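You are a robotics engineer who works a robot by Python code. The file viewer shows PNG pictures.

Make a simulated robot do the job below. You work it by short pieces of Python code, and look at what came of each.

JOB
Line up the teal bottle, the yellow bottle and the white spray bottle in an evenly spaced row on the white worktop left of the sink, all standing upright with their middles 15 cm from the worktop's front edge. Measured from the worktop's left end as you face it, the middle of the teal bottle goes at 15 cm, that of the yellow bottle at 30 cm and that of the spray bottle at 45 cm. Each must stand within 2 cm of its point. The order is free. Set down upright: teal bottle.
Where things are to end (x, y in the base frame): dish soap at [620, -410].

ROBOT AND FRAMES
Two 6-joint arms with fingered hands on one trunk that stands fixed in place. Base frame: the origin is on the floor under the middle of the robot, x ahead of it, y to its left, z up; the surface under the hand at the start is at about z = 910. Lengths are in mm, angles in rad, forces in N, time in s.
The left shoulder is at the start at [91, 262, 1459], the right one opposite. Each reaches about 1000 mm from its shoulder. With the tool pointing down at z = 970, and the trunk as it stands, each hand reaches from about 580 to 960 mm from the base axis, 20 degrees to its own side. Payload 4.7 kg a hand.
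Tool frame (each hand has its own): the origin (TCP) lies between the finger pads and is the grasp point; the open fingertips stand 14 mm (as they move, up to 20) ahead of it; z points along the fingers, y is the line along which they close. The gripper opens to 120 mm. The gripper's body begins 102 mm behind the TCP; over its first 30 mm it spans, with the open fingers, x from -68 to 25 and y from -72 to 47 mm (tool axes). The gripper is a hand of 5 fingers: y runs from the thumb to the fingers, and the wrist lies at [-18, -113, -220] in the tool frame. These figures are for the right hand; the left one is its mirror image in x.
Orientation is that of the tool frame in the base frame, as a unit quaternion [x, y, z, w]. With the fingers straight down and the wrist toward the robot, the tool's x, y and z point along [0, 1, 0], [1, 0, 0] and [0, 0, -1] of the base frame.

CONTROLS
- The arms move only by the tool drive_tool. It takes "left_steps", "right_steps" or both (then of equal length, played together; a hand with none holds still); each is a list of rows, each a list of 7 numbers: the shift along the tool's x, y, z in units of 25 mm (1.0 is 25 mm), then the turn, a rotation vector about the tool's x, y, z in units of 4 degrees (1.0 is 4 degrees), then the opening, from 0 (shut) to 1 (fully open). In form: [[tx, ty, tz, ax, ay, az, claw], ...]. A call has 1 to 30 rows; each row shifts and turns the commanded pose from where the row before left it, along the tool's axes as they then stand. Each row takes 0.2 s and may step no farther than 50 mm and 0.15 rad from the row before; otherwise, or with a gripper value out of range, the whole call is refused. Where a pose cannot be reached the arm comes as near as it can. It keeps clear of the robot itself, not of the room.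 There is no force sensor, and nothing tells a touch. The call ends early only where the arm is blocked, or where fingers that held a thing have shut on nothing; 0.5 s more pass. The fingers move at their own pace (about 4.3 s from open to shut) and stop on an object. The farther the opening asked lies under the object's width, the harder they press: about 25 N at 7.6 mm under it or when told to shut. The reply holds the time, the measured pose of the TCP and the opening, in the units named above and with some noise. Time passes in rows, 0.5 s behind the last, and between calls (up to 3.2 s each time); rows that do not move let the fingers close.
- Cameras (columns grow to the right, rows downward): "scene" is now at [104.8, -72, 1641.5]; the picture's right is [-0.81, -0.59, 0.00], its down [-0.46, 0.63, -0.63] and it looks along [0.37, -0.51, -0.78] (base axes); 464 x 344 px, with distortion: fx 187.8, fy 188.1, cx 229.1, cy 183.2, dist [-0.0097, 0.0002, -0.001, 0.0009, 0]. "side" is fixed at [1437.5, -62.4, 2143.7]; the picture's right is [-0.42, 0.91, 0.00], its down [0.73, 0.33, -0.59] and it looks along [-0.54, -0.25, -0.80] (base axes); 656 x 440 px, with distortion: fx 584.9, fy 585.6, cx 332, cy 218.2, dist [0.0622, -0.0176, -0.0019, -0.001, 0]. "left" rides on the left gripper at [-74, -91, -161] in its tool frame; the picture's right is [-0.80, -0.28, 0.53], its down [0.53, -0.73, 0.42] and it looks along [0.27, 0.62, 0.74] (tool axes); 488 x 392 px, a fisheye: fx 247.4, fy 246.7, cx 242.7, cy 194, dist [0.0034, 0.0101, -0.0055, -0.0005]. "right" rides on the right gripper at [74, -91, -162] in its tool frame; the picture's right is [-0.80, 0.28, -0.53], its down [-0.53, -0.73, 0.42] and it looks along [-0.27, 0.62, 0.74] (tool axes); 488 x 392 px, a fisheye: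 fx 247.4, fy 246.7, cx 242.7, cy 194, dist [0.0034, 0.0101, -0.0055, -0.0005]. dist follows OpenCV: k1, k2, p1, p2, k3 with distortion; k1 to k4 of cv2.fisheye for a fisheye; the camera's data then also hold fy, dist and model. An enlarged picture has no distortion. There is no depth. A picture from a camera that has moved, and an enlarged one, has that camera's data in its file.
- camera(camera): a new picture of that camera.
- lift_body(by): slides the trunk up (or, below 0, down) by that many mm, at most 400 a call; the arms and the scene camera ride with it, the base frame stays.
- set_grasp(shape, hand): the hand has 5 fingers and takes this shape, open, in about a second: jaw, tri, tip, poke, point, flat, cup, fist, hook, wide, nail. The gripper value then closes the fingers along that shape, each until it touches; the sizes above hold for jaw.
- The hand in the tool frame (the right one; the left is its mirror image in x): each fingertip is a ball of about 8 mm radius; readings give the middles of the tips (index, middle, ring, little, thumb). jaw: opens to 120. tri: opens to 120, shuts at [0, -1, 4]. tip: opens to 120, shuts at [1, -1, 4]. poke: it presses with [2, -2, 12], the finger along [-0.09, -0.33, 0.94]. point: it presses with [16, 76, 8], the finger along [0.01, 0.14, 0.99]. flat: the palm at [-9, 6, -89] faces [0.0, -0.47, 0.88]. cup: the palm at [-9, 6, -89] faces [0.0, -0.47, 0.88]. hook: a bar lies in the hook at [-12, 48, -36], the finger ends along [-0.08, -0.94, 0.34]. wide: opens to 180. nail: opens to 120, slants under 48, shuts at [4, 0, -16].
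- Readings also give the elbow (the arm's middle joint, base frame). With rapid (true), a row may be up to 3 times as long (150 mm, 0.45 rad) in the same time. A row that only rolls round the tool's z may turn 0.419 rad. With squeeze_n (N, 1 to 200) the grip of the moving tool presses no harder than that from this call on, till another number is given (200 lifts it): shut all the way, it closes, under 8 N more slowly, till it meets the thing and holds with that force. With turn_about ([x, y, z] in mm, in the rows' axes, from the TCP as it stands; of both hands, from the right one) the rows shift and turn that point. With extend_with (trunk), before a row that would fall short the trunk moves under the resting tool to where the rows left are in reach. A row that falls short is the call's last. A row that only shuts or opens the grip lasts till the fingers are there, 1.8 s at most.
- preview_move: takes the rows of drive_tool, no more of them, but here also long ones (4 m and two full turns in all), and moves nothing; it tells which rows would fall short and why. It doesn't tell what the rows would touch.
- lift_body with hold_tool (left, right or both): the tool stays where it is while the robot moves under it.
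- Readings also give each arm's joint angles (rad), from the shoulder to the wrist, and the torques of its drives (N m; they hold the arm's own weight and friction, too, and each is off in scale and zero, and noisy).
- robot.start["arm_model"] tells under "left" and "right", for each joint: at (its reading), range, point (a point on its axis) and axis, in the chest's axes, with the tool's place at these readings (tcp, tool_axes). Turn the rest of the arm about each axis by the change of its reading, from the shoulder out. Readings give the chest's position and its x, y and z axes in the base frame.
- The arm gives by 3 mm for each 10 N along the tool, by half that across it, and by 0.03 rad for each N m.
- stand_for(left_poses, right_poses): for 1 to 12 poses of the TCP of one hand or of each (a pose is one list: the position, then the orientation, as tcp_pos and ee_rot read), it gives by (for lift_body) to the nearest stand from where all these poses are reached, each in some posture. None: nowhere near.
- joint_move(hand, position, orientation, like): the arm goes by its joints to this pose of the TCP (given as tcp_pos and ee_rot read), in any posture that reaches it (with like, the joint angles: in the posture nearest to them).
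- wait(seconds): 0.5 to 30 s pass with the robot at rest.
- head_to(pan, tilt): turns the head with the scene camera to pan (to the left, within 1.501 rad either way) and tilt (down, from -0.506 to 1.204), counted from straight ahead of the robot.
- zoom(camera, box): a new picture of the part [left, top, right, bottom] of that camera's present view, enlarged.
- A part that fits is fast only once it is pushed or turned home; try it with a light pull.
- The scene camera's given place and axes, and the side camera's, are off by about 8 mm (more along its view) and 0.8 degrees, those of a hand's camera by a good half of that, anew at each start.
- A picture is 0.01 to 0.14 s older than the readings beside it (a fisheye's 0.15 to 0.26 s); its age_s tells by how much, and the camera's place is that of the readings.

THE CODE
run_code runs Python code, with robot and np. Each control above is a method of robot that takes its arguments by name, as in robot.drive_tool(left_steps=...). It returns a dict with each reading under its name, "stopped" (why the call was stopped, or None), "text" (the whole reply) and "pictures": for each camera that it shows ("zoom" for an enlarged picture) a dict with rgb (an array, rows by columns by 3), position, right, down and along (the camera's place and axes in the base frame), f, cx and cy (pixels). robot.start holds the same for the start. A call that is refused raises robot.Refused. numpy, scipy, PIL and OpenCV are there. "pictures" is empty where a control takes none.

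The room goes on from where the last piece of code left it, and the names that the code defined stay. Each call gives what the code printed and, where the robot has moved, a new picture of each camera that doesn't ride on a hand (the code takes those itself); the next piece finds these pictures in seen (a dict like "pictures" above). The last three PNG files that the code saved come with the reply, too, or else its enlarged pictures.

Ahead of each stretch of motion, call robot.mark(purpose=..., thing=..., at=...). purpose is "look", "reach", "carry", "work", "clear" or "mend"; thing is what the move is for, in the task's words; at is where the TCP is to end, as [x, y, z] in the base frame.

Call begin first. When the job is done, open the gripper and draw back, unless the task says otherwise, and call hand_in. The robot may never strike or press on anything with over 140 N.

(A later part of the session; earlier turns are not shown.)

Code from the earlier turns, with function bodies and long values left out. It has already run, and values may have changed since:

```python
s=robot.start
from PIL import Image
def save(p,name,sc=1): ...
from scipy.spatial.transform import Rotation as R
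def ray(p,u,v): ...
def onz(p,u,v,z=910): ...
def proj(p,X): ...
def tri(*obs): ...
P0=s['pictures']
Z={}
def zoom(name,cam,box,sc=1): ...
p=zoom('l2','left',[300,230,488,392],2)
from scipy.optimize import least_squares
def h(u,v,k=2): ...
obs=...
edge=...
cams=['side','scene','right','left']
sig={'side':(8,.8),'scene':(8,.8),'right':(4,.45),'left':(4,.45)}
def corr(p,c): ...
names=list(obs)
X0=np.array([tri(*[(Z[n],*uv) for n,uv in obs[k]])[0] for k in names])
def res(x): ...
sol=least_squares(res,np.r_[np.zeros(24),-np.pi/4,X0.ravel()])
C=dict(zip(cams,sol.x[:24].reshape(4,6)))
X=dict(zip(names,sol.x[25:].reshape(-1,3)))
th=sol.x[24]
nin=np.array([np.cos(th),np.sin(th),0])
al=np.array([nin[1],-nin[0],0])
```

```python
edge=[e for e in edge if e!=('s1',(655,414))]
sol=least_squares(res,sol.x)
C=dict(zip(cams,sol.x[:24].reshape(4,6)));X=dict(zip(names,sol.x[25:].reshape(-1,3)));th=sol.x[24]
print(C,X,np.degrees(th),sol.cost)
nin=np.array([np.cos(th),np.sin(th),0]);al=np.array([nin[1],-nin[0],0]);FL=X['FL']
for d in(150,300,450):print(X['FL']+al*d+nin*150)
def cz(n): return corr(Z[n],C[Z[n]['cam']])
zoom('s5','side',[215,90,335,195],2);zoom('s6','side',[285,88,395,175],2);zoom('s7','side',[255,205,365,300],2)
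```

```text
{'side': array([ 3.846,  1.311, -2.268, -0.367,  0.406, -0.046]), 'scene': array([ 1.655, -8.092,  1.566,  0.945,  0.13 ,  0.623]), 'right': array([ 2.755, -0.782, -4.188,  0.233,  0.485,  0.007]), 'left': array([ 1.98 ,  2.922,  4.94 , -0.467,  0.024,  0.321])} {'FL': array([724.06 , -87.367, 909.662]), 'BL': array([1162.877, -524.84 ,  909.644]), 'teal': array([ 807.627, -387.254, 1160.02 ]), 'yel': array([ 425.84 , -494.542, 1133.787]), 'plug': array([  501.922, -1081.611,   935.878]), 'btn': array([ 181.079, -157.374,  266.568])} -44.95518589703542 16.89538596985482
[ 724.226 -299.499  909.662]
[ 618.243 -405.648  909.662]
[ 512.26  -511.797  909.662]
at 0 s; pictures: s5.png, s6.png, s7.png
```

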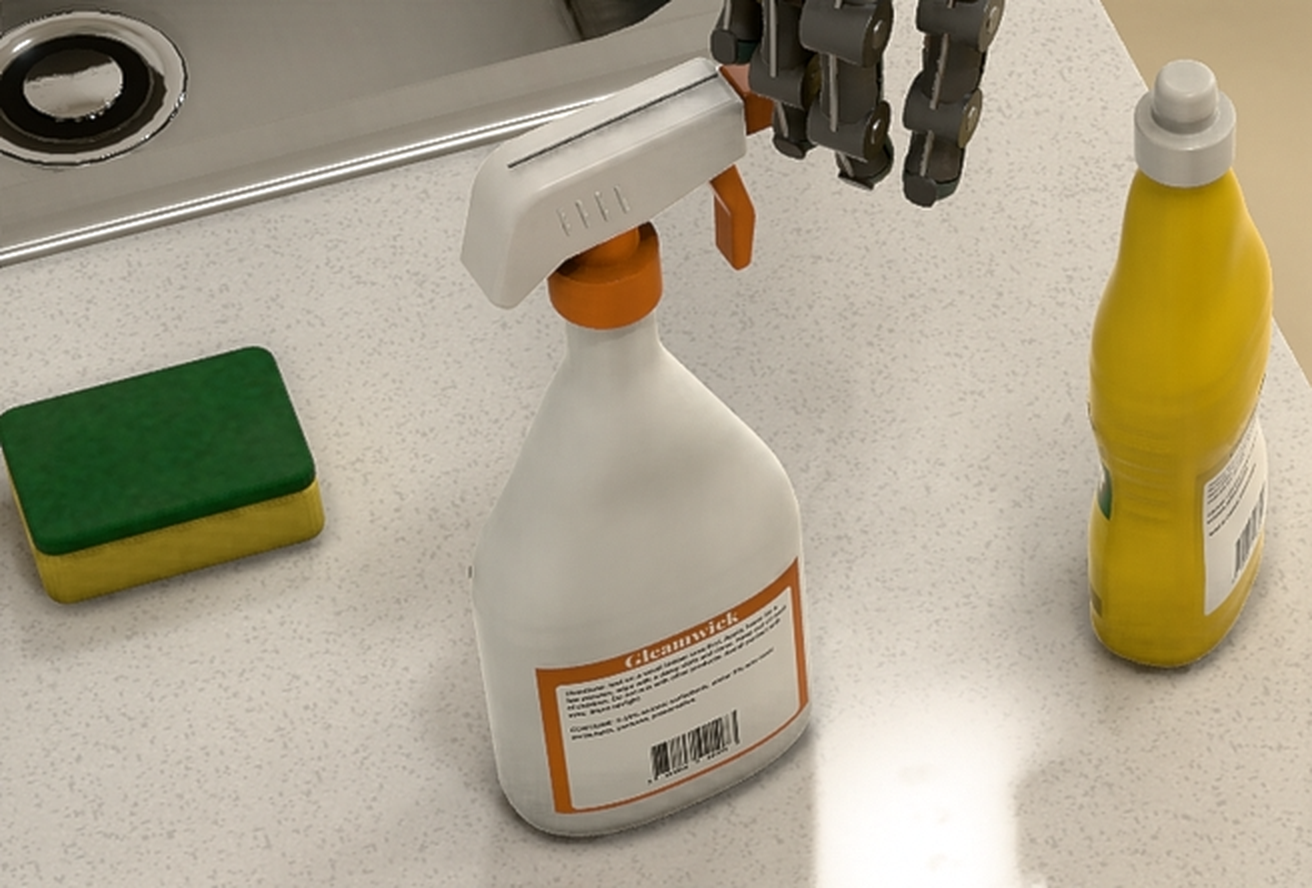

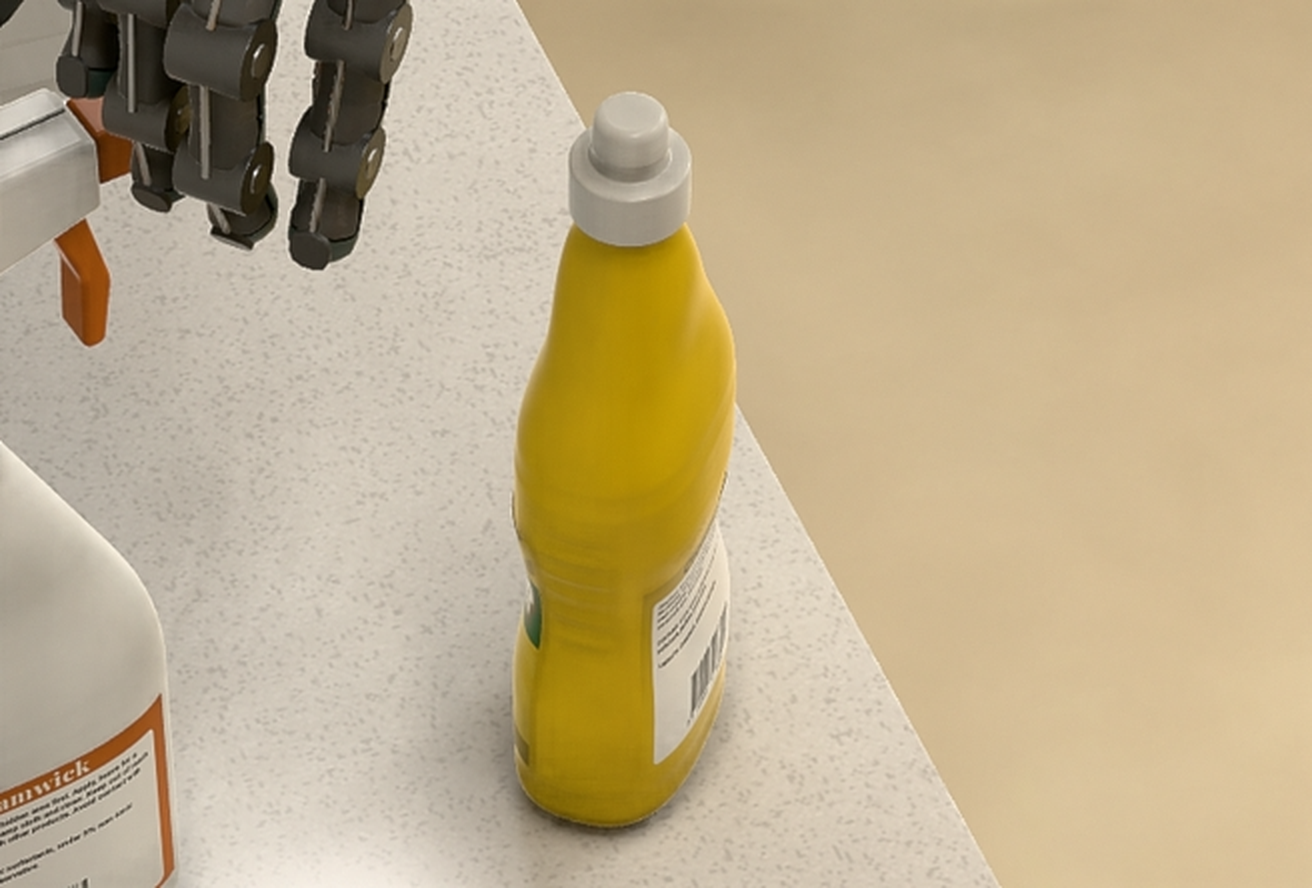

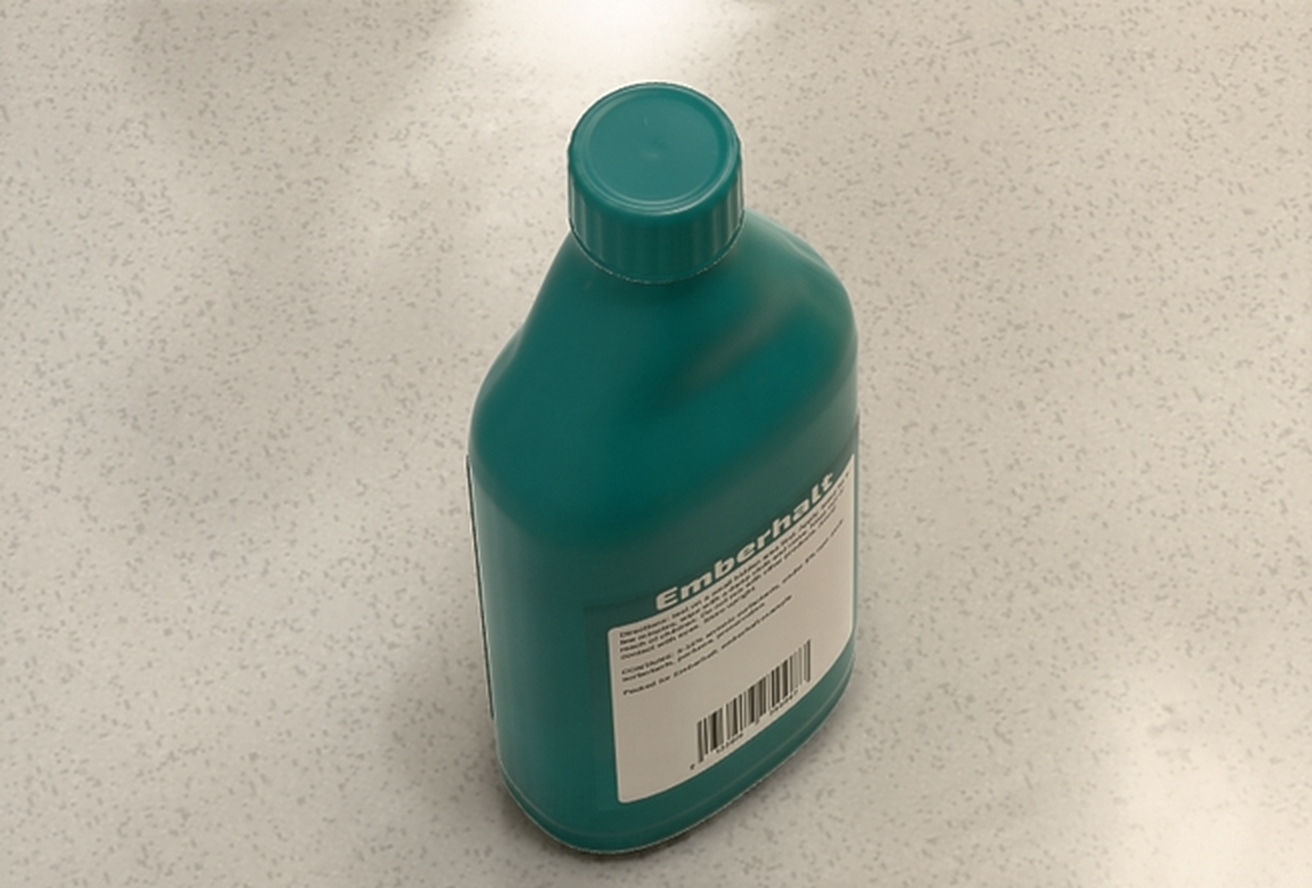

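```python
from PIL import ImageDraw
ZT=910.
def ring(c,yaw,a,b,z,n=2.6,N=48):
    t=np.linspace(0,2*np.pi,N,endpoint=False)
    x=a*np.sign(np.cos(t))*abs(np.cos(t))**(2/n);y=b*np.sign(np.sin(t))*abs(np.sin(t))**(2/n)
    cs,sn=np.cos(np.radians(yaw)),np.sin(np.radians(yaw))
    return np.stack([c[0]+cs*x-sn*y,c[1]+sn*x+cs*y,np.full(N,z)],1)
def raydist(o,d,c,yaw,H,A,B,n):
    hh=np.linspace(H[0],H[-1],260);P=o+np.outer((ZT+hh-o[2])/d[2],d)
    cs,sn=np.cos(np.radians(yaw)),np.sin(np.radians(yaw))
    x=(P[:,0]-c[0])*cs+(P[:,1]-c[1])*sn;y=-(P[:,0]-c[0])*sn+(P[:,1]-c[1])*cs
    a=np.interp(hh,H,A);b=np.interp(hh,H,B)
    q=(abs(x/a)**n+abs(y/b)**n)**(1/n)
    return np.min((q-1)*np.hypot(x,y)/q)
def fit(pts,c,yaw,H,A,B,fixc=0):
    rs=[ray(cz(n),*h(u,v)) for n,l in pts.items() for u,v in l];m=len(H)
    x0=np.r_[c,yaw,2.6,A,B]
    def f(x):
        r=[raydist(o,d,x[:2],x[2],H,x[4:4+m],x[4+m:],x[3]) for o,d in rs]
        return np.r_[r,(x[4:]-x0[4:])*.1,(x[3]-2.6),(x[:2]-x0[:2])*fixc]
    so=least_squares(f,x0,loss='soft_l1');x=so.x
    print('c',x[:2],'yaw',x[2],'n',x[3],'\nH',H,'\nA',x[4:4+m],'\nB',x[4+m:],'\nres',so.fun[:len(rs)].round(1))
    return dict(c=x[:2],yaw=x[2],n=x[3],H=np.array(H),A=x[4:4+m],B=x[4+m:])
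tp={'s7':[(470,450),(480,600),(497,770),(540,832),(610,853),(690,828),(780,770),(840,710),(855,640),(858,400),(852,310),(810,245),(520,335),(550,270)],
'l1':[(303,590),(295,690),(315,750),(360,773),(403,762),(430,720),(461,630),(450,555),(325,535)],
'r1':[(694,555),(665,630),(638,705),(670,738),(720,728),(760,675),(800,590),(735,518),(805,540)],
'c1':[(262,175),(300,260),(348,355),(380,367),(414,345),(395,275),(355,180),(320,130)]}
teal=fit(tp,[807,-387],-30,[1,10,160,180,205,225],[44,48,48,44,25,16],[26,30,30,28,19,16],.5)
yp={'s6':[(567,240),(545,350),(516,460),(525,570),(513,690),(520,780),(600,827),(670,800),(715,730),(731,600),(720,520),(735,380),(715,290)],
'c2':[(322,400),(296,440),(290,470),(299,525),(296,570),(305,605),(340,628),(385,639),(418,615),(421,580),(415,535),(423,490),(410,445),(388,405)],
'r2':[(390,336),(320,375),(270,440),(204,580),(235,628),(320,635),(390,600),(435,530),(445,353)]}
yel=fit(yp,[426,-494],15,[1,10,45,85,125,145,175,195],[36,41,42,35,41,39,25,14],[20,23,24,20,24,23,18,14],.5)
sp={'s5':[(567,340),(540,410),(500,500),(474,570),(483,680),(500,780),(530,823),(580,836),(680,812),(770,770),(808,720),(803,560),(790,480),(730,405),(662,340)],
'c2':[(273,185),(262,235),(252,285),(256,360),(272,410),(296,433),(354,310),(338,265),(329,215)],
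'r2':[(606,360),(625,318),(700,266),(790,216),(860,198),(640,416),(700,410),(770,385),(820,362)]}
print(tri((cz('s5'),*h(742,265)),(cz('c2'),*h(316,201))),tri((cz('s5'),*h(606,283)),(cz('c2'),*h(291,138))))
spr=fit(sp,[590,-620],-45,[1,10,100,125,175,195],[44,48,48,44,14,13],[23,26,26,25,14,13])
```

```text
c [ 808.851 -387.299] yaw -25.132751883556505 n 2.6364193538882708 
H [1, 10, 160, 180, 205, 225] 
A [45.925 50.416 48.899 42.048 20.985 15.691] 
B [29.342 30.869 30.206 20.736 21.502 15.603] 
res [-0.2  0.3 -0.2  1.  -0.1 -0.6  0.6  2.4 -0.1  1.1  0.2  0.1 -0.   0.
  0.7  0.2 -0.1  0.  -0.7  2.  -0.2  0.1 -0.2  0.2 -0.8 -0.8 -1.3 -0.
  2.9 -2.6 -0.2 -0.   0.  -1.6 -0.8  0.3  0.3 -0.3 -0.   0.1]
c [ 425.249 -494.742] yaw 4.5439315587422815 n 2.666522720538388 
H [1, 10, 45, 85, 125, 145, 175, 195] 
A [35.969 39.909 38.947 32.675 38.867 33.454 17.689 11.992] 
B [24.227 24.124 24.927 21.204 24.773 19.498 14.856 14.103] 
res [ 0.  -0.6 -0.5  0.3  0.3  0.1  0.2 -0.5  0.9  1.1 -0.5  0.1  0.5 -0.2
 -0.8  0.2 -0.1  0.3  1.  -0.4 -1.1  0.2 -0.3  0.   0.6  0.3  0.1  0.
  0.  -0.9 -0.2 -0.2 -0.2 -0.1  0.2 -0. ]
(array([ 525.577, -593.299, 1109.162]), [1.9, 1.9]) (array([ 561.383, -617.633, 1123.477]), [1.4, 1.4])
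c [ 559.297 -618.002] yaw -34.670405221742044 n 2.2503753001337254 
H [1, 10, 100, 125, 175, 195] 
A [44.009 54.585 52.981 44.849 14.018 14.507] 
B [23.156 32.148 29.114 19.493 18.667  0.293] 
res [-0.   0.2  0.4 -0.   0.1 -1.2  1.2  3.3  2.1  3.6  0.1  0.1  0.  -0.
  0.3 -1.2 -1.2 -0.1 -0.1 -0.4 -0.6  0.1 -0.3 -0.3  0.5 -0.7 -1.9 -0.5
  1.3 -0.4 -1.7  0.7  0.9]
at 0 s; pictures: none, as the robot has not moved
```

```python
spr=fit(sp,[560,-618],-35,[1,10,60,105,125,150,180,200],[46,52,52,52,48,33,15,13],[24,28,28,28,27,22,14,13])
def overlay(n,ms,name,sc=2,p=None):
    p=p or cz(n);im=Image.fromarray(p['rgb']).resize((p['rgb'].shape[1]*sc,p['rgb'].shape[0]*sc),Image.LANCZOS);d=ImageDraw.Draw(im)
    for m in ms:
        for H,A,B in zip(m['H'],m['A'],m['B']):
            q=(proj(p,ring(m['c'],m['yaw'],A,B,ZT+H,m['n']))+.5)*sc-.5
            d.line([tuple(a) for a in np.r_[q,q[:1]]],fill=(255,0,0))
    im.save(name)
overlay('s5',[spr,yel],'o1.png',2);overlay('c1',[spr,yel,teal],'o2.png');overlay('r2',[spr,yel],'o3.png')
AM=s['arm_model'];CH=np.array(s['chest position']);CA=np.array(s['chest axes']).T
def fk(q,side='right',ch=None):
    m=AM[side];ch=CH if ch is None else ch
    Rm=np.eye(3);t=np.zeros(3);pts=[]
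    for i in range(7):
        p=np.array(m['point'][i]);pts.append(Rm@p+t)
        if i==2: continue
        Ri=R.from_rotvec(np.array(m['axis'][i])*(q[i]-m['at'][i])).as_matrix()
        t=t+Rm@(p-Ri@p);Rm=Rm@Ri
    return CA@(Rm@m['tcp']+t)+ch,CA@Rm@np.array(m['tool_axes']).T,np.array(pts)@CA.T+ch
print(fk(s['right_joint angles']))
idx=[0,1,3,4,5,6]
def ik(pos,Rt,q0,side='right',ch=None):
    rg=np.array(AM[side]['range'])[idx]
    def f(x):
        q=np.zeros(7);q[idx]=x;p,Rr,_=fk(q,side,ch)
        return np.r_[p-pos,R.from_matrix(Rt.T@Rr).as_rotvec()*200]
    so=least_squares(f,np.clip(np.array(q0)[idx],rg[:,0]+1e-4,rg[:,1]-1e-4),bounds=(rg[:,0],rg[:,1]))
    q=np.zeros(7);q[idx]=so.x;return q,np.linalg.norm(so.fun)
def side_R(yaw,pitch):
    y,p=np.radians([yaw,pitch]);z=np.array([np.cos(y)*np.cos(p),np.sin(y)*np.cos(p),-np.sin(p)]);yy=np.array([np.sin(y),-np.cos(y),0])
    return np.stack([np.cross(yy,z),yy,z],1)
q0=s['right_joint angles']
for pitch in(10,25,45):
  for nm,pos,yaw in[('ypre',[335,-502,1040],4.5),('y',[425,-495,1018],4.5),('yp',[619,-407,1018],4.5),('yp',[619,-407,1018],-25),('t',[808,-387,1045],-25),('tp',[724,-300,1045],-25),('tpre',[630,-257,1070],-25),('s',[560,-618,1005],-35),('sp',[512,-512,1005],-35),('spre',[430,-455,1040],-35)]:
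    q,e=ik(np.array(pos),side_R(yaw,pitch),q0);pp=fk(q)[2];print(pitch,nm,q.round(2),round(e,1),pp[3].round(),pp[5].round())
```

```text
c [ 559.208 -617.94 ] yaw -34.80570636169988 n 2.4842138462098102 
H [1, 10, 60, 105, 125, 150, 180, 200] 
A [47.092 53.923 53.481 51.11  45.563 28.086 14.609 10.513] 
B [27.754 30.643 30.044 28.234 15.933 20.758 12.355 11.229] 
res [-0.2 -0.2  0.5  0.  -0.  -0.7  1.4  0.5 -0.6  1.7 -0.1  0.   0.2 -0.1
  0.1  0.  -1.5 -0.1  0.7  0.8 -2.2  0.1 -1.3  0.1  0.4 -0.4 -0.8 -0.
 -0.1 -0.4 -0.9  0.8  1.1]
(array([ 464.564, -530.995, 1186.201]), array([[-0.   ,  1.   ,  0.002],
       [ 1.   ,  0.   , -0.002],
       [-0.002,  0.002, -1.   ]]), array([[  71.004, -191.404, 1445.088],
       [  62.616, -266.41 , 1446.583],
       [  61.801, -389.356, 1482.694],
       [  90.061, -679.758, 1555.141],
       [ 185.53 , -656.138, 1507.735],
       [ 350.786, -548.456, 1406.334],
       [ 383.94 , -548.551, 1362.523]]))
10 ypre [-0.75  0.37  0.    2.17  1.94  0.56 -0.04] 0.0 [-211. -393. 1141.] [ 107. -406. 1061.]
10 y [-0.53  0.32  0.    2.06  2.08  0.58 -0.24] 0.0 [-128. -388. 1083.] [ 197. -399. 1039.]
10 yp [-0.09  0.09  0.    1.82 -1.01 -0.64  2.56] 0.0 [  64. -307. 1019.] [ 391. -311. 1039.]
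10 yp [ 0.09 -0.1   0.    1.63 -1.45 -1.14  2.81] 0.0 [ 140. -221. 1025.] [ 467. -211. 1039.]
10 t [ 0.58  0.    0.    1.   -1.38 -1.25  3.  ] 0.4 [ 335. -242. 1103.] [ 656. -191. 1066.]
10 tp [ 0.39 -0.21  0.    1.29 -1.57 -1.28  2.9 ] 0.0 [ 251. -166. 1067.] [ 572. -104. 1066.]
10 tpre [ 0.17 -0.4   0.    1.57 -1.76 -1.17  2.81] 11.6 [ 161.  -97. 1062.] [ 487.  -68. 1084.]
10 s [ 0.03  0.3   0.    1.6  -1.1  -1.29  2.94] 0.0 [ 117. -395. 1039.] [ 445. -399. 1026.]
10 sp [-0.08  0.05  0.    1.77 -1.34 -1.27  2.86] 0.0 [  69. -287. 1017.] [ 397. -293. 1026.]
10 spre [-0.28 -0.18  0.    2.03 -1.49 -1.15  2.76] 0.0 [  -8. -189. 1031.] [ 315. -236. 1061.]
25 ypre [-0.74  0.46  0.    2.33 -0.68 -0.78  2.53] 0.0 [-205. -427. 1153.] [ 120. -405. 1117.]
25 y [-0.51  0.39  0.    2.21 -0.59 -0.83  2.36] 0.0 [-118. -416. 1088.] [ 210. -398. 1095.]
25 yp [-0.04  0.12  0.    1.94 -0.67 -0.93  2.09] 0.0 [  85. -316. 1020.] [ 404. -310. 1095.]
25 yp [ 0.13 -0.09  0.    1.75 -1.19 -1.31  2.42] 0.0 [ 159. -227. 1027.] [ 479. -217. 1095.]
25 t [ 0.61  0.02  0.    1.13 -1.11 -1.36  2.64] 0.0 [ 345. -249. 1110.] [ 668. -197. 1122.]
25 tp [ 0.43 -0.2   0.    1.41 -1.33 -1.4   2.54] 0.0 [ 265. -167. 1074.] [ 584. -110. 1122.]
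25 tpre [ 0.23 -0.4   0.    1.69 -1.49 -1.33  2.39] 13.0 [ 183.  -95. 1068.] [ 501.  -75. 1147.]
25 s [ 0.06  0.36  0.    1.72 -0.82 -1.46  2.62] 0.0 [ 130. -418. 1048.] [ 455. -406. 1082.]
25 sp [-0.04  0.08  0.    1.9  -1.08 -1.45  2.51] 0.0 [  86. -303. 1019.] [ 407. -300. 1082.]
25 spre [-0.22 -0.16  0.    2.17 -1.24 -1.33  2.36] 0.0 [  14. -199. 1026.] [ 325. -243. 1117.]
45 ypre [-0.63  0.58  0.    2.5  -0.31 -1.26  2.12] 0.0 [-158. -483. 1149.] [ 158. -402. 1183.]
45 y [-0.38  0.47  0.    2.34 -0.3  -1.31  1.98] 0.0 [ -64. -456. 1084.] [ 248. -395. 1161.]
45 yp [ 0.09  0.16  0.    2.01 -0.5  -1.37  1.75] 0.0 [ 144. -332. 1028.] [ 442. -307. 1161.]
45 yp [ 0.26 -0.01  0.    1.81 -0.93 -1.66  2.07] 0.0 [ 211. -257. 1039.] [ 514. -233. 1161.]
45 t [ 0.71  0.08  0.    1.13 -0.82 -1.59  2.32] 0.0 [ 383. -265. 1142.] [ 703. -213. 1188.]
45 tp [ 0.55 -0.13  0.    1.44 -1.05 -1.69  2.21] 0.0 [ 311. -188. 1095.] [ 619. -126. 1188.]
45 tpre [ 0.36 -0.36  0.    1.76 -1.29 -1.65  2.02] 0.0 [ 228. -106. 1078.] [ 525.  -83. 1213.]
45 s [ 0.15  0.47  0.    1.77 -0.5  -1.74  2.33] 0.0 [ 169. -457. 1074.] [ 487. -429. 1148.]
45 sp [ 0.07  0.19  0.    1.98 -0.79 -1.8   2.19] 0.0 [ 135. -348. 1029.] [ 439. -323. 1148.]
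45 spre [-0.07 -0.03  0.    2.27 -1.01 -1.78  1.98] 0.0 [  75. -255. 1017.] [ 357. -266. 1183.]
at 0 s; pictures: o1.png, o2.png, o3.png
```

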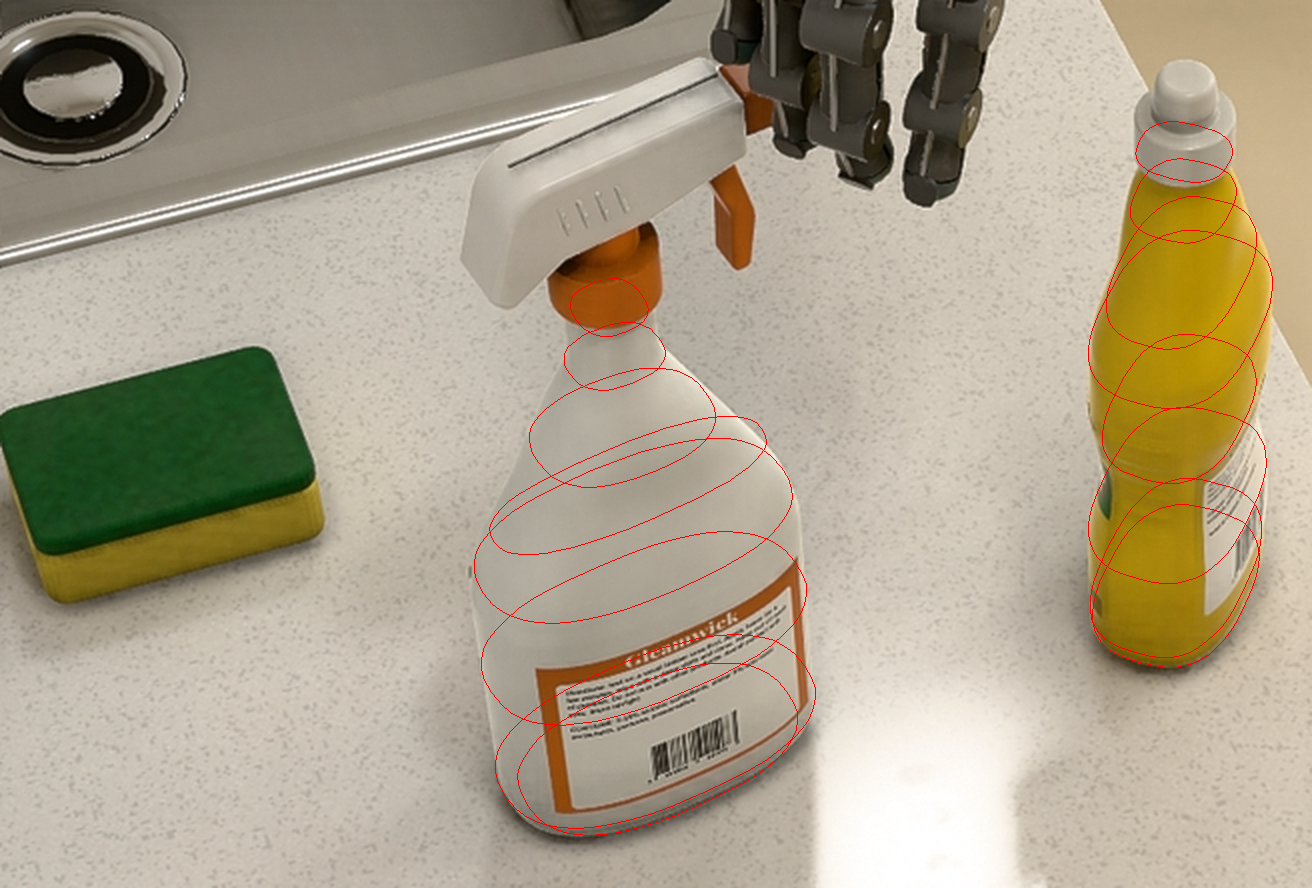

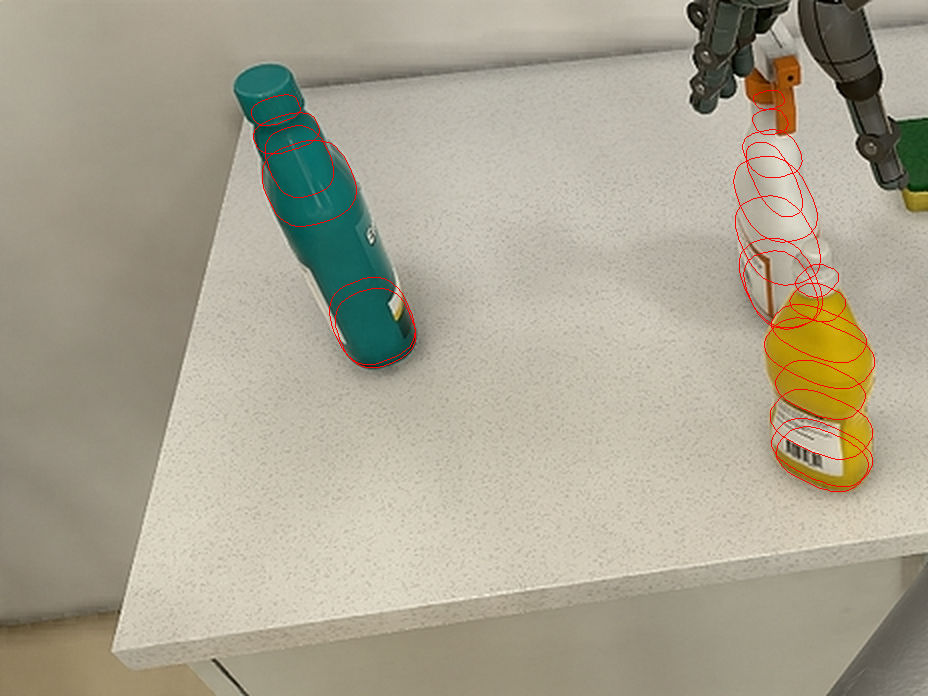

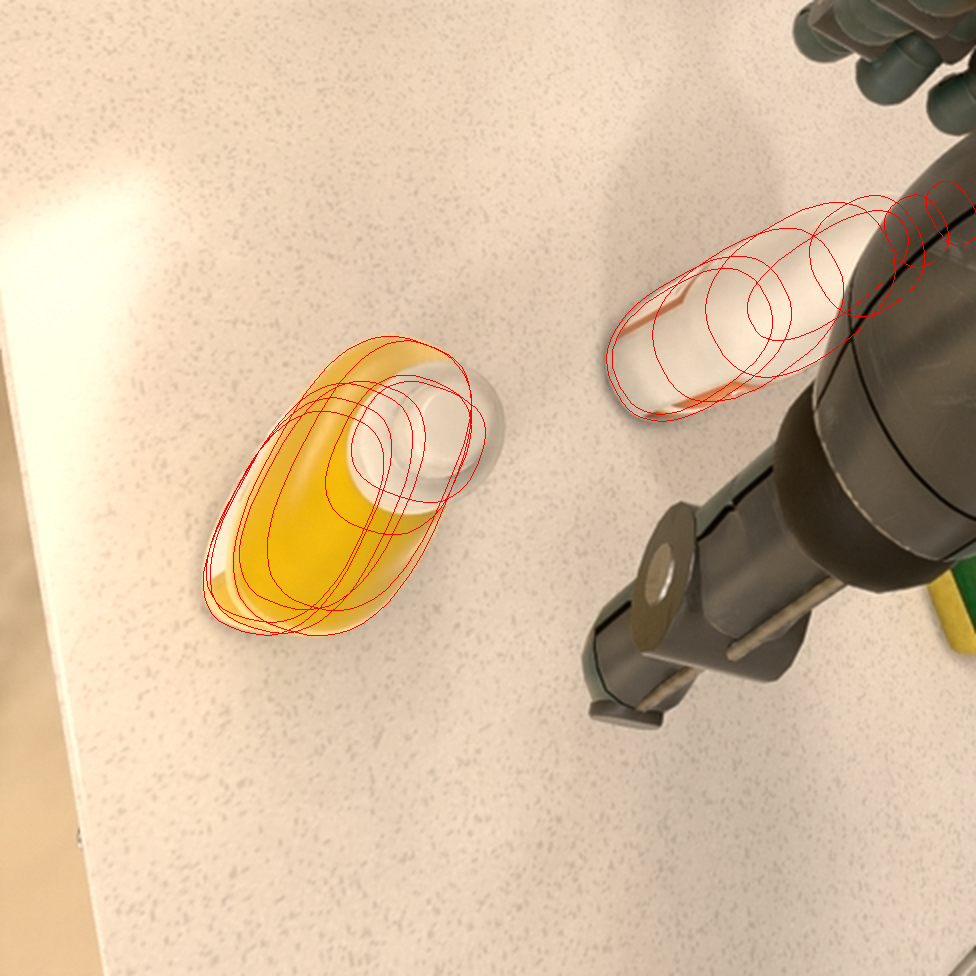

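```python
from scipy.interpolate import CubicSpline, PchipInterpolator
from scipy.spatial import cKDTree
def cloud(m,kind):
    P=[ring(m['c'],m['yaw'],np.interp(z,m['H'],m['A']),np.interp(z,m['H'],m['B']),ZT+z,m['n']) for z in np.arange(0,m['H'][-1],4)]
    top,r=dict(teal=(251,19),yel=(225,14),spr=(235,17))[kind]
    P+=[ring(m['c'],0,r,r,ZT+z,2) for z in np.arange(m['H'][-1],top+1,3)]
    if kind=='spr':
        d=np.array([np.cos(np.radians(m['yaw'])),np.sin(np.radians(m['yaw']))])
        P+=[ring(m['c']-d*12,m['yaw'],55,15,ZT+z,5) for z in np.arange(225,272,4)]+[ring(m['c']-d*42,0,8,8,ZT+z) for z in np.arange(195,230,4)]
    return np.concatenate(P)
spr['B'][4]=25;teal['B'][3]=27
M=dict(teal=teal,yel=yel,spr=spr)
def hand_sph(w):
    S=[];y=w/2+8
    def seg(a,b,r0,r1,n=6):
        for t in np.linspace(0,1,n): S.append(np.r_[np.array(a)*(1-t)+np.array(b)*t,r0*(1-t)+r1*t])
    for x,z in[(7,4),(-13,5),(-33,0),(-51,-22)]:
        seg([x,y,z],[x*1.05,max(y+6,45),z-40],10,12);seg([x*1.05,max(y+6,45),z-40],[x*1.05+3,28,-88],12,14)
        seg([x*1.05+3,22,-92],[x*.6-6,-65,-160],16,24)
    seg([0,-y,2],[5,-max(y-8,45),-65],10,14);seg([5,-max(y-8,45),-65],[5,-55,-130],18,22)
    seg([-18,-70,-165],[-18,-113,-220],40,62)
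    S.append([78,-95,-168,28])
    return np.array(S)
def clear(path,skip=()):
    out={}
    for k,m in M.items():
        if k in skip: continue
        T=cKDTree(cloud(m,k));v=[]
        for p,Rm,w in path:
            S=hand_sph(w);v.append((T.query(S[:,:3]@Rm.T+p)[0]-S[:,3]).min())
        out[k]=np.round(v).astype(int)
    out['top']=np.round([((hand_sph(w)[:,:3]@Rm.T+p)[:,2]-hand_sph(w)[:,3]).min()-ZT for p,Rm,w in path]).astype(int)
    for k,v in out.items(): print(k,v)
cmd=[np.array(s['right_tcp_pos']),R.from_quat(s['right_ee_rot']).as_matrix(),120.]
last=s
def rows(path,start=None):
    p0,R0=(start or cmd)[:2];out=[]
    for p,Rm,w in path:
        out.append([float(a) for a in np.r_[R0.T@(p-p0)/25,np.degrees(R.from_matrix(R0.T@Rm).as_rotvec())/4,np.clip(w/120,0,1)]]);p0,R0=p,Rm
    return out
from scipy.interpolate import BSpline
def smooth(ctrl,v=42,wmax=.125,acc=14,vend=0,k=2):
    # ctrl: list of (p,R,w); clamped B-spline through first and last
    R0=ctrl[0][1];D=np.array([np.r_[p,R.from_matrix(R0.T@Rm).as_rotvec(),w] for p,Rm,w in ctrl]);n=len(D);k=min(k,n-1)
    b=BSpline(np.r_[[0]*k,np.linspace(0,1,n-k+1),[1]*k],D,k);u=np.linspace(0,1,600);Y=b(u)
    Rr=R.from_rotvec(Y[:,3:6]);dl=np.maximum(np.linalg.norm(np.diff(Y[:,:3],axis=0),axis=1),(Rr[:-1].inv()*Rr[1:]).magnitude()*v/wmax)+1e-6
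    L=np.r_[0,np.cumsum(dl)];Lm=(L[1:]+L[:-1])/2
    sp=np.minimum(v,np.minimum(np.sqrt(2*acc*Lm),np.sqrt(2*acc*.6*(L[-1]-Lm))))
    T=np.r_[0,np.cumsum(dl/sp)];N=int(np.ceil(T[-1]))
    Yq=b(np.interp(np.arange(1,N+1)/N*T[-1],T,u))
    return [(y[:3],R0@R.from_rotvec(y[3:6]).as_matrix(),y[6]) for y in Yq]
def joints(path,q=None):
    q=np.array(last['right_joint angles'] if q is None else q)
    for p,Rm,w in path:
        q,e=ik(p,Rm,q,ch=np.array(last['chest position']));pp=fk(q,ch=np.array(last['chest position']))[2];print(p.round(),round(w),q.round(2),round(e,1),pp[3].round(),pp[5].round())
    return q
Ry=side_R(4.5,25);gy=np.array([425.5,-494.7,1018]);ypre=gy-Ry[:,2]*85
from scipy.spatial.transform import Slerp
def sl(A,B,t): return Slerp([0,1],R.from_matrix([A,B]))(t).as_matrix()
q1,_=ik(ypre,Ry,[-.7,.46,0,2.3,-.68,-.78,2.5])
for t in np.linspace(0,1,7):
    p,Rm,_=fk(np.array(q0)*(1-t)+q1*t);print(p.round(),np.degrees(R.from_matrix(cmd[1].T@Rm).as_rotvec()).round())
path=smooth([tuple(cmd),(np.array([415,-525,1205]),sl(cmd[1],Ry,.25),115),(np.array([335,-507,1150]),sl(cmd[1],Ry,.72),100),(ypre,Ry,90)])
joints(path);clear(path)
print(robot.preview_move(right_steps=rows(path))['text'])
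```

```text
[ 465. -531. 1186.] [-0. -0. -0.]
[ 451. -526. 1135.] [-5.  9. 10.]
[ 438. -517. 1094.] [-11.  18.  22.]
[ 423. -507. 1067.] [-18.  27.  35.]
[ 406. -500. 1051.] [-27.  36.  48.]
[ 382. -498. 1048.] [-36.  44.  62.]
[ 349. -501. 1054.] [-48.  52.  75.]
[ 464. -535. 1183.] 120 [-0.46  1.92  0.    2.2   0.9  -0.53  1.11] 0.2 [ 100. -672. 1578.] [ 349. -553. 1401.]
[ 457. -533. 1185.] 119 [-0.47  1.92  0.    2.23  0.82 -0.55  1.24] 8.7 [  99. -672. 1577.] [ 344. -547. 1399.]
[ 446. -531. 1189.] 118 [-0.49  1.92  0.    2.28  0.66 -0.6   1.47] 21.0 [  99. -673. 1577.] [ 332. -534. 1392.]
[ 433. -528. 1192.] 116 [-0.55  1.92  0.    2.36  0.42 -0.7   1.79] 32.3 [  98. -673. 1575.] [ 309. -517. 1379.]
[ 420. -526. 1192.] 115 [-0.65  1.92  0.    2.44  0.14 -0.82  2.11] 38.6 [  96. -674. 1573.] [ 278. -501. 1362.]
[ 408. -523. 1191.] 113 [-0.77  1.92  0.    2.49 -0.12 -0.94  2.39] 39.3 [  93. -675. 1570.] [ 244. -493. 1342.]
[ 396. -521. 1188.] 111 [-0.91  1.92  0.    2.51 -0.34 -1.02  2.64] 35.1 [  91. -675. 1568.] [ 215. -495. 1324.]
[ 384. -518. 1183.] 109 [-1.03  1.93  0.    2.51 -0.52 -1.08  2.85] 27.4 [  90. -675. 1567.] [ 190. -499. 1310.]
[ 373. -515. 1176.] 107 [-1.11  1.92  0.    2.51 -0.63 -1.13  3.  ] 17.0 [  85. -676. 1564.] [ 170. -502. 1300.]
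[ 363. -513. 1166.] 105 [-1.09  1.8   0.    2.51 -0.64 -1.08  3.  ] 7.5 [  39. -683. 1542.] [ 155. -504. 1292.]
[ 356. -511. 1154.] 103 [-0.98  1.53  0.    2.51 -0.57 -0.97  2.82] 8.6 [ -49. -680. 1470.] [ 141. -499. 1274.]
[ 350. -509. 1140.] 100 [-0.88  1.26  0.    2.51 -0.5  -0.93  2.63] 8.1 [-116. -651. 1382.] [ 131. -483. 1248.]
[ 347. -507. 1125.] 98 [-0.82  1.04  0.    2.51 -0.47 -0.93  2.5 ] 4.1 [-155. -610. 1309.] [ 126. -463. 1225.]
[ 345. -505. 1107.] 96 [-0.78  0.85  0.    2.5  -0.48 -0.93  2.43] 0.0 [-177. -563. 1249.] [ 125. -444. 1203.]
[ 345. -503. 1089.] 94 [-0.75  0.71  0.    2.46 -0.52 -0.9   2.42] 0.0 [-189. -518. 1207.] [ 125. -430. 1178.]
[ 346. -502. 1075.] 92 [-0.73  0.6   0.    2.43 -0.56 -0.88  2.44] 0.0 [-193. -483. 1179.] [ 128. -419. 1158.]
[ 347. -501. 1064.] 91 [-0.72  0.53  0.    2.4  -0.59 -0.86  2.46] 0.0 [-193. -459. 1161.] [ 130. -411. 1144.]
[ 348. -501. 1057.] 90 [-0.71  0.49  0.    2.38 -0.62 -0.84  2.47] 0.0 [-193. -444. 1151.] [ 132. -406. 1135.]
[ 349. -501. 1054.] 90 [-0.71  0.48  0.    2.37 -0.63 -0.84  2.48] 0.0 [-192. -438. 1147.] [ 133. -404. 1131.]
teal [279 287 300 316 331 345 359 373 385 396 405 411 416 420 422 417 413 411
 410]
yel [46 48 50 55 59 64 69 64 59 55 52 51 54 58 57 53 49 47 46]
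spr [  1  -1   2  11  24  38  51  65  77  89 100 110 118 126 134 142 148 152
 153]
top [258 261 262 262 260 257 253 247 240 231 221 208 188 164 142 123 109 101
  97]
right hand would fall short: row 2, 3, 4, 5, 6, 7, 8, 9, 10, 11, 12, 13, 14, 15, 16, 17, 18 (row 2: the arm can't take that pose from this posture; short by 8.0 mm and 0.07 rad; another posture of the arm reaches the last pose; with extend_with the robot looks for a place from which the rows are in reach)
right fingertips at the last pose, as now bent (base frame): [[358.0, -567.0, 1062.0], [350.0, -567.0, 1044.0], [337.0, -569.0, 1028.0], [310.0, -570.0, 1021.0], [343.0, -431.0, 1056.0]]
at 0 s; pictures: scene, side
```

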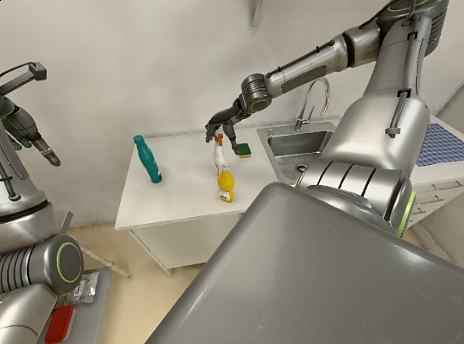

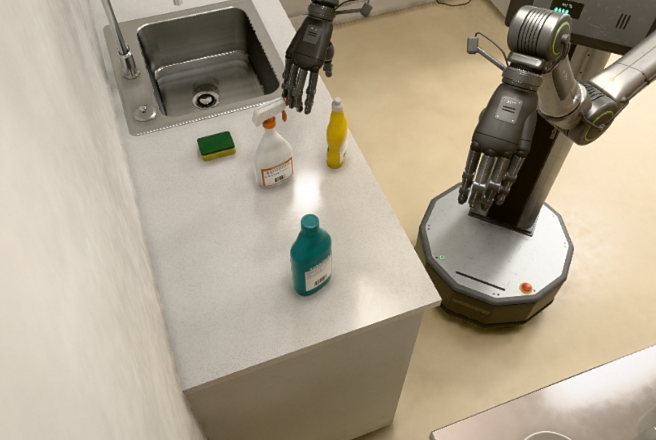

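```python
def onplane(p,u,v,c,nrm):
    o,d=ray(p,u,v);return o+d*((np.r_[c,0]-o)@nrm)/(d@nrm)
ds=np.array([np.cos(np.radians(-34.8)),np.sin(np.radians(-34.8)),0]);ns=np.array([-ds[1],ds[0],0])
for uv in[(508,166),(718,77),(742,265),(485,285)]:
    P=onplane(cz('s5'),*h(*uv),spr['c'],ns);print(P,(P[:2]-spr['c'])@ds[:2])
print(onz(cz('0side'),505,30,0),onz(cz('0side'),487,0,0),onz(cz('0side'),370,20,0))
print(proj(cz('0side'),[[-190,-440,1147],[-190,-440,0],[-116,-651,0]]))
# model offset at the start pose
qs,_=ik(cmd[0],cmd[1],q0)
dp0=cmd[0]-fk(q0)[0];print(dp0)
TR={k:cKDTree(cloud(m,k)) for k,m in M.items()}
def jpath(qa,qb,mid,u):
    D=np.array([qa]+list(mid)+[qb]);n=len(D);k=3
    return BSpline(np.r_[[0]*k,np.linspace(0,1,n-k+1),[1]*k],D,k)(u)
CH2=CH+dp0
q1,_=ik(ypre,Ry,q1,ch=CH2)
qa=np.array(q0);u=np.linspace(0,1,22)
lin=np.array([qa*(1-t)+q1*t for t in(1/6,.5,5/6)])
def mk(x,u):
    mid=lin.copy();mid[:,idx]+=x.reshape(3,6);Q=jpath(qa,q1,mid,u)
    return Q,[fk(q,ch=CH2)[:2]+(120-30*min(1,t*2.2),) for q,t in zip(Q,u)]
def f(x):
    Q,path=mk(x,u);r=[]
    for t,(p,Rm,w) in zip(u,path):
        S=hand_sph(w);W=S[:,:3]@Rm.T+p
        r.append(max(0,32-(TR['yel'].query(W)[0]-S[:,3]).min())*3)
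        r.append(max(0,min(35,t*160)-(TR['spr'].query(W)[0]-S[:,3]).min())*3)
    Pp=np.array([p for p,_,_ in path]);Rr=R.from_matrix([a for _,a,_ in path])
    return np.r_[r,np.diff(Pp,axis=0).ravel()*.5,(Rr[:-1].inv()*Rr[1:]).as_rotvec().ravel()*100,np.diff(Q,axis=0).ravel()*60,np.maximum(0,Q[:,3]-2.46)*1000,np.maximum(0,np.diff(Q[:,1])+.03)*500]
so=least_squares(f,np.tile([-.1,0,.1,0,0,0],3),diff_step=None,max_nfev=40)
Q,path=mk(so.x,u)
for q,(p,Rm,w) in zip(Q,path):print(p.round(),np.degrees(R.from_matrix(cmd[1].T@Rm).as_rotvec()).round(),q.round(2))
clear(path)
```

```text
[ 580.153 -632.497 1177.913] 25.50698291433239
[ 525.856 -594.76  1180.101] -40.61676878112966
[ 523.629 -593.212 1105.401] -43.32866154686503
[ 589.671 -639.112 1137.731] 37.09751970666542
[-1649.396  -330.69      0.   ] [-1890.703  -507.283     0.   ] [-1412.568 -1085.954     0.   ]
[[438.003 -28.797]
 [399.287 204.604]
 [350.947 201.068]]
[ 2.536 -4.205 -4.901]
[ 467. -535. 1181.] [-0. -0. -0.] [-0.39  1.86  0.    2.21  0.98 -0.62  0.99]
[ 451. -513. 1179.] [1. 1. 1.] [-0.39  1.87  0.    2.29  0.91 -0.66  1.11]
[ 438. -498. 1174.] [1. 2. 3.] [-0.41  1.86  0.    2.35  0.85 -0.7   1.21]
[ 430. -489. 1168.] [0. 3. 5.] [-0.42  1.83  0.    2.39  0.77 -0.74  1.31]
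[ 426. -485. 1160.] [-1.  5.  8.] [-0.44  1.78  0.    2.41  0.69 -0.77  1.4 ]
[ 424. -484. 1151.] [-3.  8. 12.] [-0.45  1.72  0.    2.42  0.61 -0.79  1.48]
[ 423. -486. 1141.] [-6. 10. 16.] [-0.48  1.65  0.    2.43  0.52 -0.81  1.56]
[ 423. -490. 1129.] [-8. 13. 20.] [-0.5   1.58  0.    2.42  0.44 -0.83  1.63]
[ 421. -496. 1117.] [-11.  16.  25.] [-0.52  1.49  0.    2.42  0.35 -0.84  1.7 ]
[ 417. -503. 1104.] [-13.  18.  29.] [-0.55  1.41  0.    2.41  0.26 -0.86  1.76]
[ 411. -508. 1091.] [-16.  21.  34.] [-0.58  1.33  0.    2.4   0.18 -0.87  1.82]
[ 403. -513. 1079.] [-18.  24.  39.] [-0.6   1.24  0.    2.4   0.1  -0.88  1.89]
[ 393. -515. 1070.] [-20.  26.  43.] [-0.63  1.17  0.    2.4   0.02 -0.88  1.95]
[ 383. -515. 1062.] [-23.  29.  47.] [-0.66  1.09  0.    2.4  -0.06 -0.89  2.01]
[ 373. -515. 1057.] [-25.  31.  51.] [-0.68  1.02  0.    2.4  -0.14 -0.89  2.07]
[ 364. -514. 1054.] [-28.  34.  55.] [-0.71  0.95  0.    2.41 -0.21 -0.89  2.13]
[ 356. -512. 1053.] [-31.  37.  59.] [-0.73  0.87  0.    2.41 -0.28 -0.89  2.19]
[ 350. -510. 1053.] [-34.  40.  62.] [-0.74  0.8   0.    2.42 -0.35 -0.89  2.25]
[ 346. -509. 1054.] [-37.  42.  66.] [-0.75  0.72  0.    2.42 -0.42 -0.88  2.31]
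[ 344. -507. 1055.] [-41.  45.  69.] [-0.74  0.64  0.    2.41 -0.49 -0.87  2.36]
[ 345. -504. 1055.] [-44.  49.  72.] [-0.73  0.56  0.    2.4  -0.56 -0.86  2.41]
[ 349. -501. 1054.] [-48.  52.  75.] [-0.71  0.47  0.    2.39 -0.62 -0.85  2.46]
teal [276 280 287 291 295 297 299 303 309 318 329 341 354 368 381 392 403 412
 419 423 418 410]
yel [46 43 44 45 41 35 31 30 28 27 25 24 27 29 31 33 37 41 45 48 49 46]
spr [  3  11  16  24  30  32  33  37  41  47  52  60  74  90 105 119 130 138
 144 149 152 153]
top [256 253 248 242 235 227 215 202 189 175 162 150 140 131 124 119 116 113
 111 107 103  97]
at 0 s; pictures: none, as the robot has not moved
```

```python
def ovhand(p,name,pos,Rm,w,sc=2):
    im=Image.fromarray(p['rgb']).resize((p['rgb'].shape[1]*sc,p['rgb'].shape[0]*sc),Image.LANCZOS);d=ImageDraw.Draw(im)
    S=hand_sph(w);W=S[:,:3]@Rm.T+pos;uv=(proj(p,W)+.5)*sc-.5;rr=S[:,3]*p['f']*sc/((W-p['position'])@p['along'])
    for (a,b),r in zip(uv,rr): d.ellipse([a-r,b-r,a+r,b+r],outline=(255,0,0))
    im.save(name)
zoom('c3','scene',[180,65,300,165]);zoom('s8','side',[240,0,400,125])
ovhand(cz('c3'),'o1.png',*cmd);ovhand(cz('s8'),'o2.png',*cmd)
q1,_=ik(gy,Ry,q1,ch=CH2)
u=np.linspace(0,1,26)
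lin=np.array([qa*(1-t)+q1*t for t in(1/9,1/3,2/3,8/9)])
def mk(x,u):
    mid=lin.copy();mid[:,idx]+=x.reshape(4,6);Q=jpath(qa,q1,mid,u)
    return Q,[fk(q,ch=CH2)[:2]+(120-22*max(0,(t-.8)/.2),) for q,t in zip(Q,u)]
def f(x):
    Q,path=mk(x,u);r=[]
    for t,(p,Rm,w) in zip(u,path):
        S=hand_sph(w);W=S[:,:3]@Rm.T+p
        r.append(max(0,30-(120-w)/2-(TR['yel'].query(W)[0]-S[:,3]).min())*4)
        r.append(max(0,min(35,t*160)-(TR['spr'].query(W)[0]-S[:,3]).min())*3)
    Pp=np.array([p for p,_,_ in path]);Rr=R.from_matrix([a for _,a,_ in path])
    return np.r_[r,np.diff(Pp,axis=0).ravel()*.5,np.diff(Pp,2,axis=0).ravel()*1.5,(Rr[:-1].inv()*Rr[1:]).as_rotvec().ravel()*100,np.diff(Q,axis=0).ravel()*60,np.maximum(0,Q[:,3]-2.46)*1000,np.maximum(0,np.diff(Q[:,1])+.02)*700]
so=least_squares(f,np.tile([-.15,0,.15,0,0,0],4),max_nfev=60)
Q,path=mk(so.x,u)
for q,(p,Rm,w) in zip(Q,path):print(p.round(),np.degrees(R.from_matrix(cmd[1].T@Rm).as_rotvec()).round(),q.round(2))
clear(path)
print(robot.preview_move(right_steps=rows(path[1:]))['text'])
```

```text
[ 467. -535. 1181.] [-0. -0. -0.] [-0.39  1.86  0.    2.21  0.98 -0.62  0.99]
[ 461. -518. 1178.] [-2.  1.  0.] [-0.39  1.83  0.    2.27  0.88 -0.65  1.08]
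[ 456. -504. 1175.] [-3.  2.  1.] [-0.39  1.8   0.    2.32  0.8  -0.67  1.17]
[ 452. -491. 1171.] [-5.  4.  2.] [-0.4   1.76  0.    2.35  0.71 -0.69  1.25]
[ 447. -480. 1167.] [-6.  6.  4.] [-0.41  1.72  0.    2.39  0.64 -0.71  1.33]
[ 444. -472. 1162.] [-8.  8.  5.] [-0.42  1.68  0.    2.41  0.56 -0.73  1.4 ]
[ 440. -465. 1157.] [-10.  10.   8.] [-0.44  1.63  0.    2.43  0.49 -0.74  1.46]
[ 438. -461. 1153.] [-11.  13.  10.] [-0.45  1.58  0.    2.45  0.43 -0.75  1.52]
[ 436. -459. 1148.] [-13.  15.  13.] [-0.47  1.53  0.    2.46  0.36 -0.77  1.59]
[ 435. -459. 1142.] [-15.  17.  16.] [-0.48  1.48  0.    2.46  0.3  -0.78  1.64]
[ 434. -461. 1137.] [-17.  20.  19.] [-0.5   1.42  0.    2.46  0.24 -0.79  1.7 ]
[ 434. -465. 1132.] [-19.  22.  23.] [-0.51  1.37  0.    2.46  0.18 -0.8   1.76]
[ 434. -470. 1126.] [-21.  24.  27.] [-0.52  1.31  0.    2.45  0.12 -0.82  1.81]
[ 434. -475. 1120.] [-23.  27.  31.] [-0.53  1.24  0.    2.44  0.07 -0.83  1.86]
[ 433. -481. 1113.] [-25.  29.  35.] [-0.54  1.18  0.    2.43  0.01 -0.84  1.91]
[ 432. -487. 1106.] [-27.  31.  39.] [-0.55  1.11  0.    2.42 -0.04 -0.84  1.95]
[ 431. -492. 1098.] [-29.  33.  43.] [-0.55  1.04  0.    2.4  -0.1  -0.85  1.99]
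[ 429. -496. 1090.] [-31.  36.  46.] [-0.56  0.97  0.    2.39 -0.15 -0.85  2.03]
[ 428. -498. 1082.] [-34.  38.  50.] [-0.56  0.89  0.    2.37 -0.2  -0.85  2.07]
[ 427. -498. 1073.] [-36.  40.  54.] [-0.56  0.81  0.    2.36 -0.26 -0.84  2.1 ]
[ 426. -498. 1065.] [-38.  43.  57.] [-0.55  0.74  0.    2.34 -0.31 -0.84  2.13]
[ 426. -498. 1056.] [-40.  45.  61.] [-0.55  0.66  0.    2.32 -0.36 -0.84  2.17]
[ 425. -496. 1047.] [-42.  47.  64.] [-0.54  0.58  0.    2.31 -0.42 -0.83  2.2 ]
[ 425. -495. 1038.] [-44.  49.  68.] [-0.53  0.51  0.    2.28 -0.47 -0.83  2.24]
[ 425. -495. 1028.] [-46.  51.  72.] [-0.52  0.44  0.    2.26 -0.53 -0.83  2.29]
[ 425. -495. 1018.] [-48.  52.  75.] [-0.51  0.38  0.    2.23 -0.59 -0.84  2.34]
teal [276 272 271 270 270 271 272 274 276 278 281 284 288 293 299 306 313 320
 326 332 337 341 345 341 336 332]
yel [46 37 32 30 32 36 41 47 49 44 41 40 39 36 33 32 30 30 31 31 30 28 26 24
 21 19]
spr [ 3 14 16 21 27 32 35 35 35 35 35 37 38 38 39 38 38 40 46 54 62 71 74 76
 77 79]
top [256 255 249 244 237 231 225 219 212 206 201 195 188 182 175 169 162 154
 148 140 127 114 101  88  74  61]
every row is in reach
right fingertips at the last pose, as now bent (base frame): [[435.0, -561.0, 1026.0], [427.0, -562.0, 1008.0], [414.0, -564.0, 992.0], [387.0, -564.0, 985.0], [420.0, -425.0, 1020.0]]
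at 0 s; pictures: scene, side, s8.png, o1.png, o2.png
```

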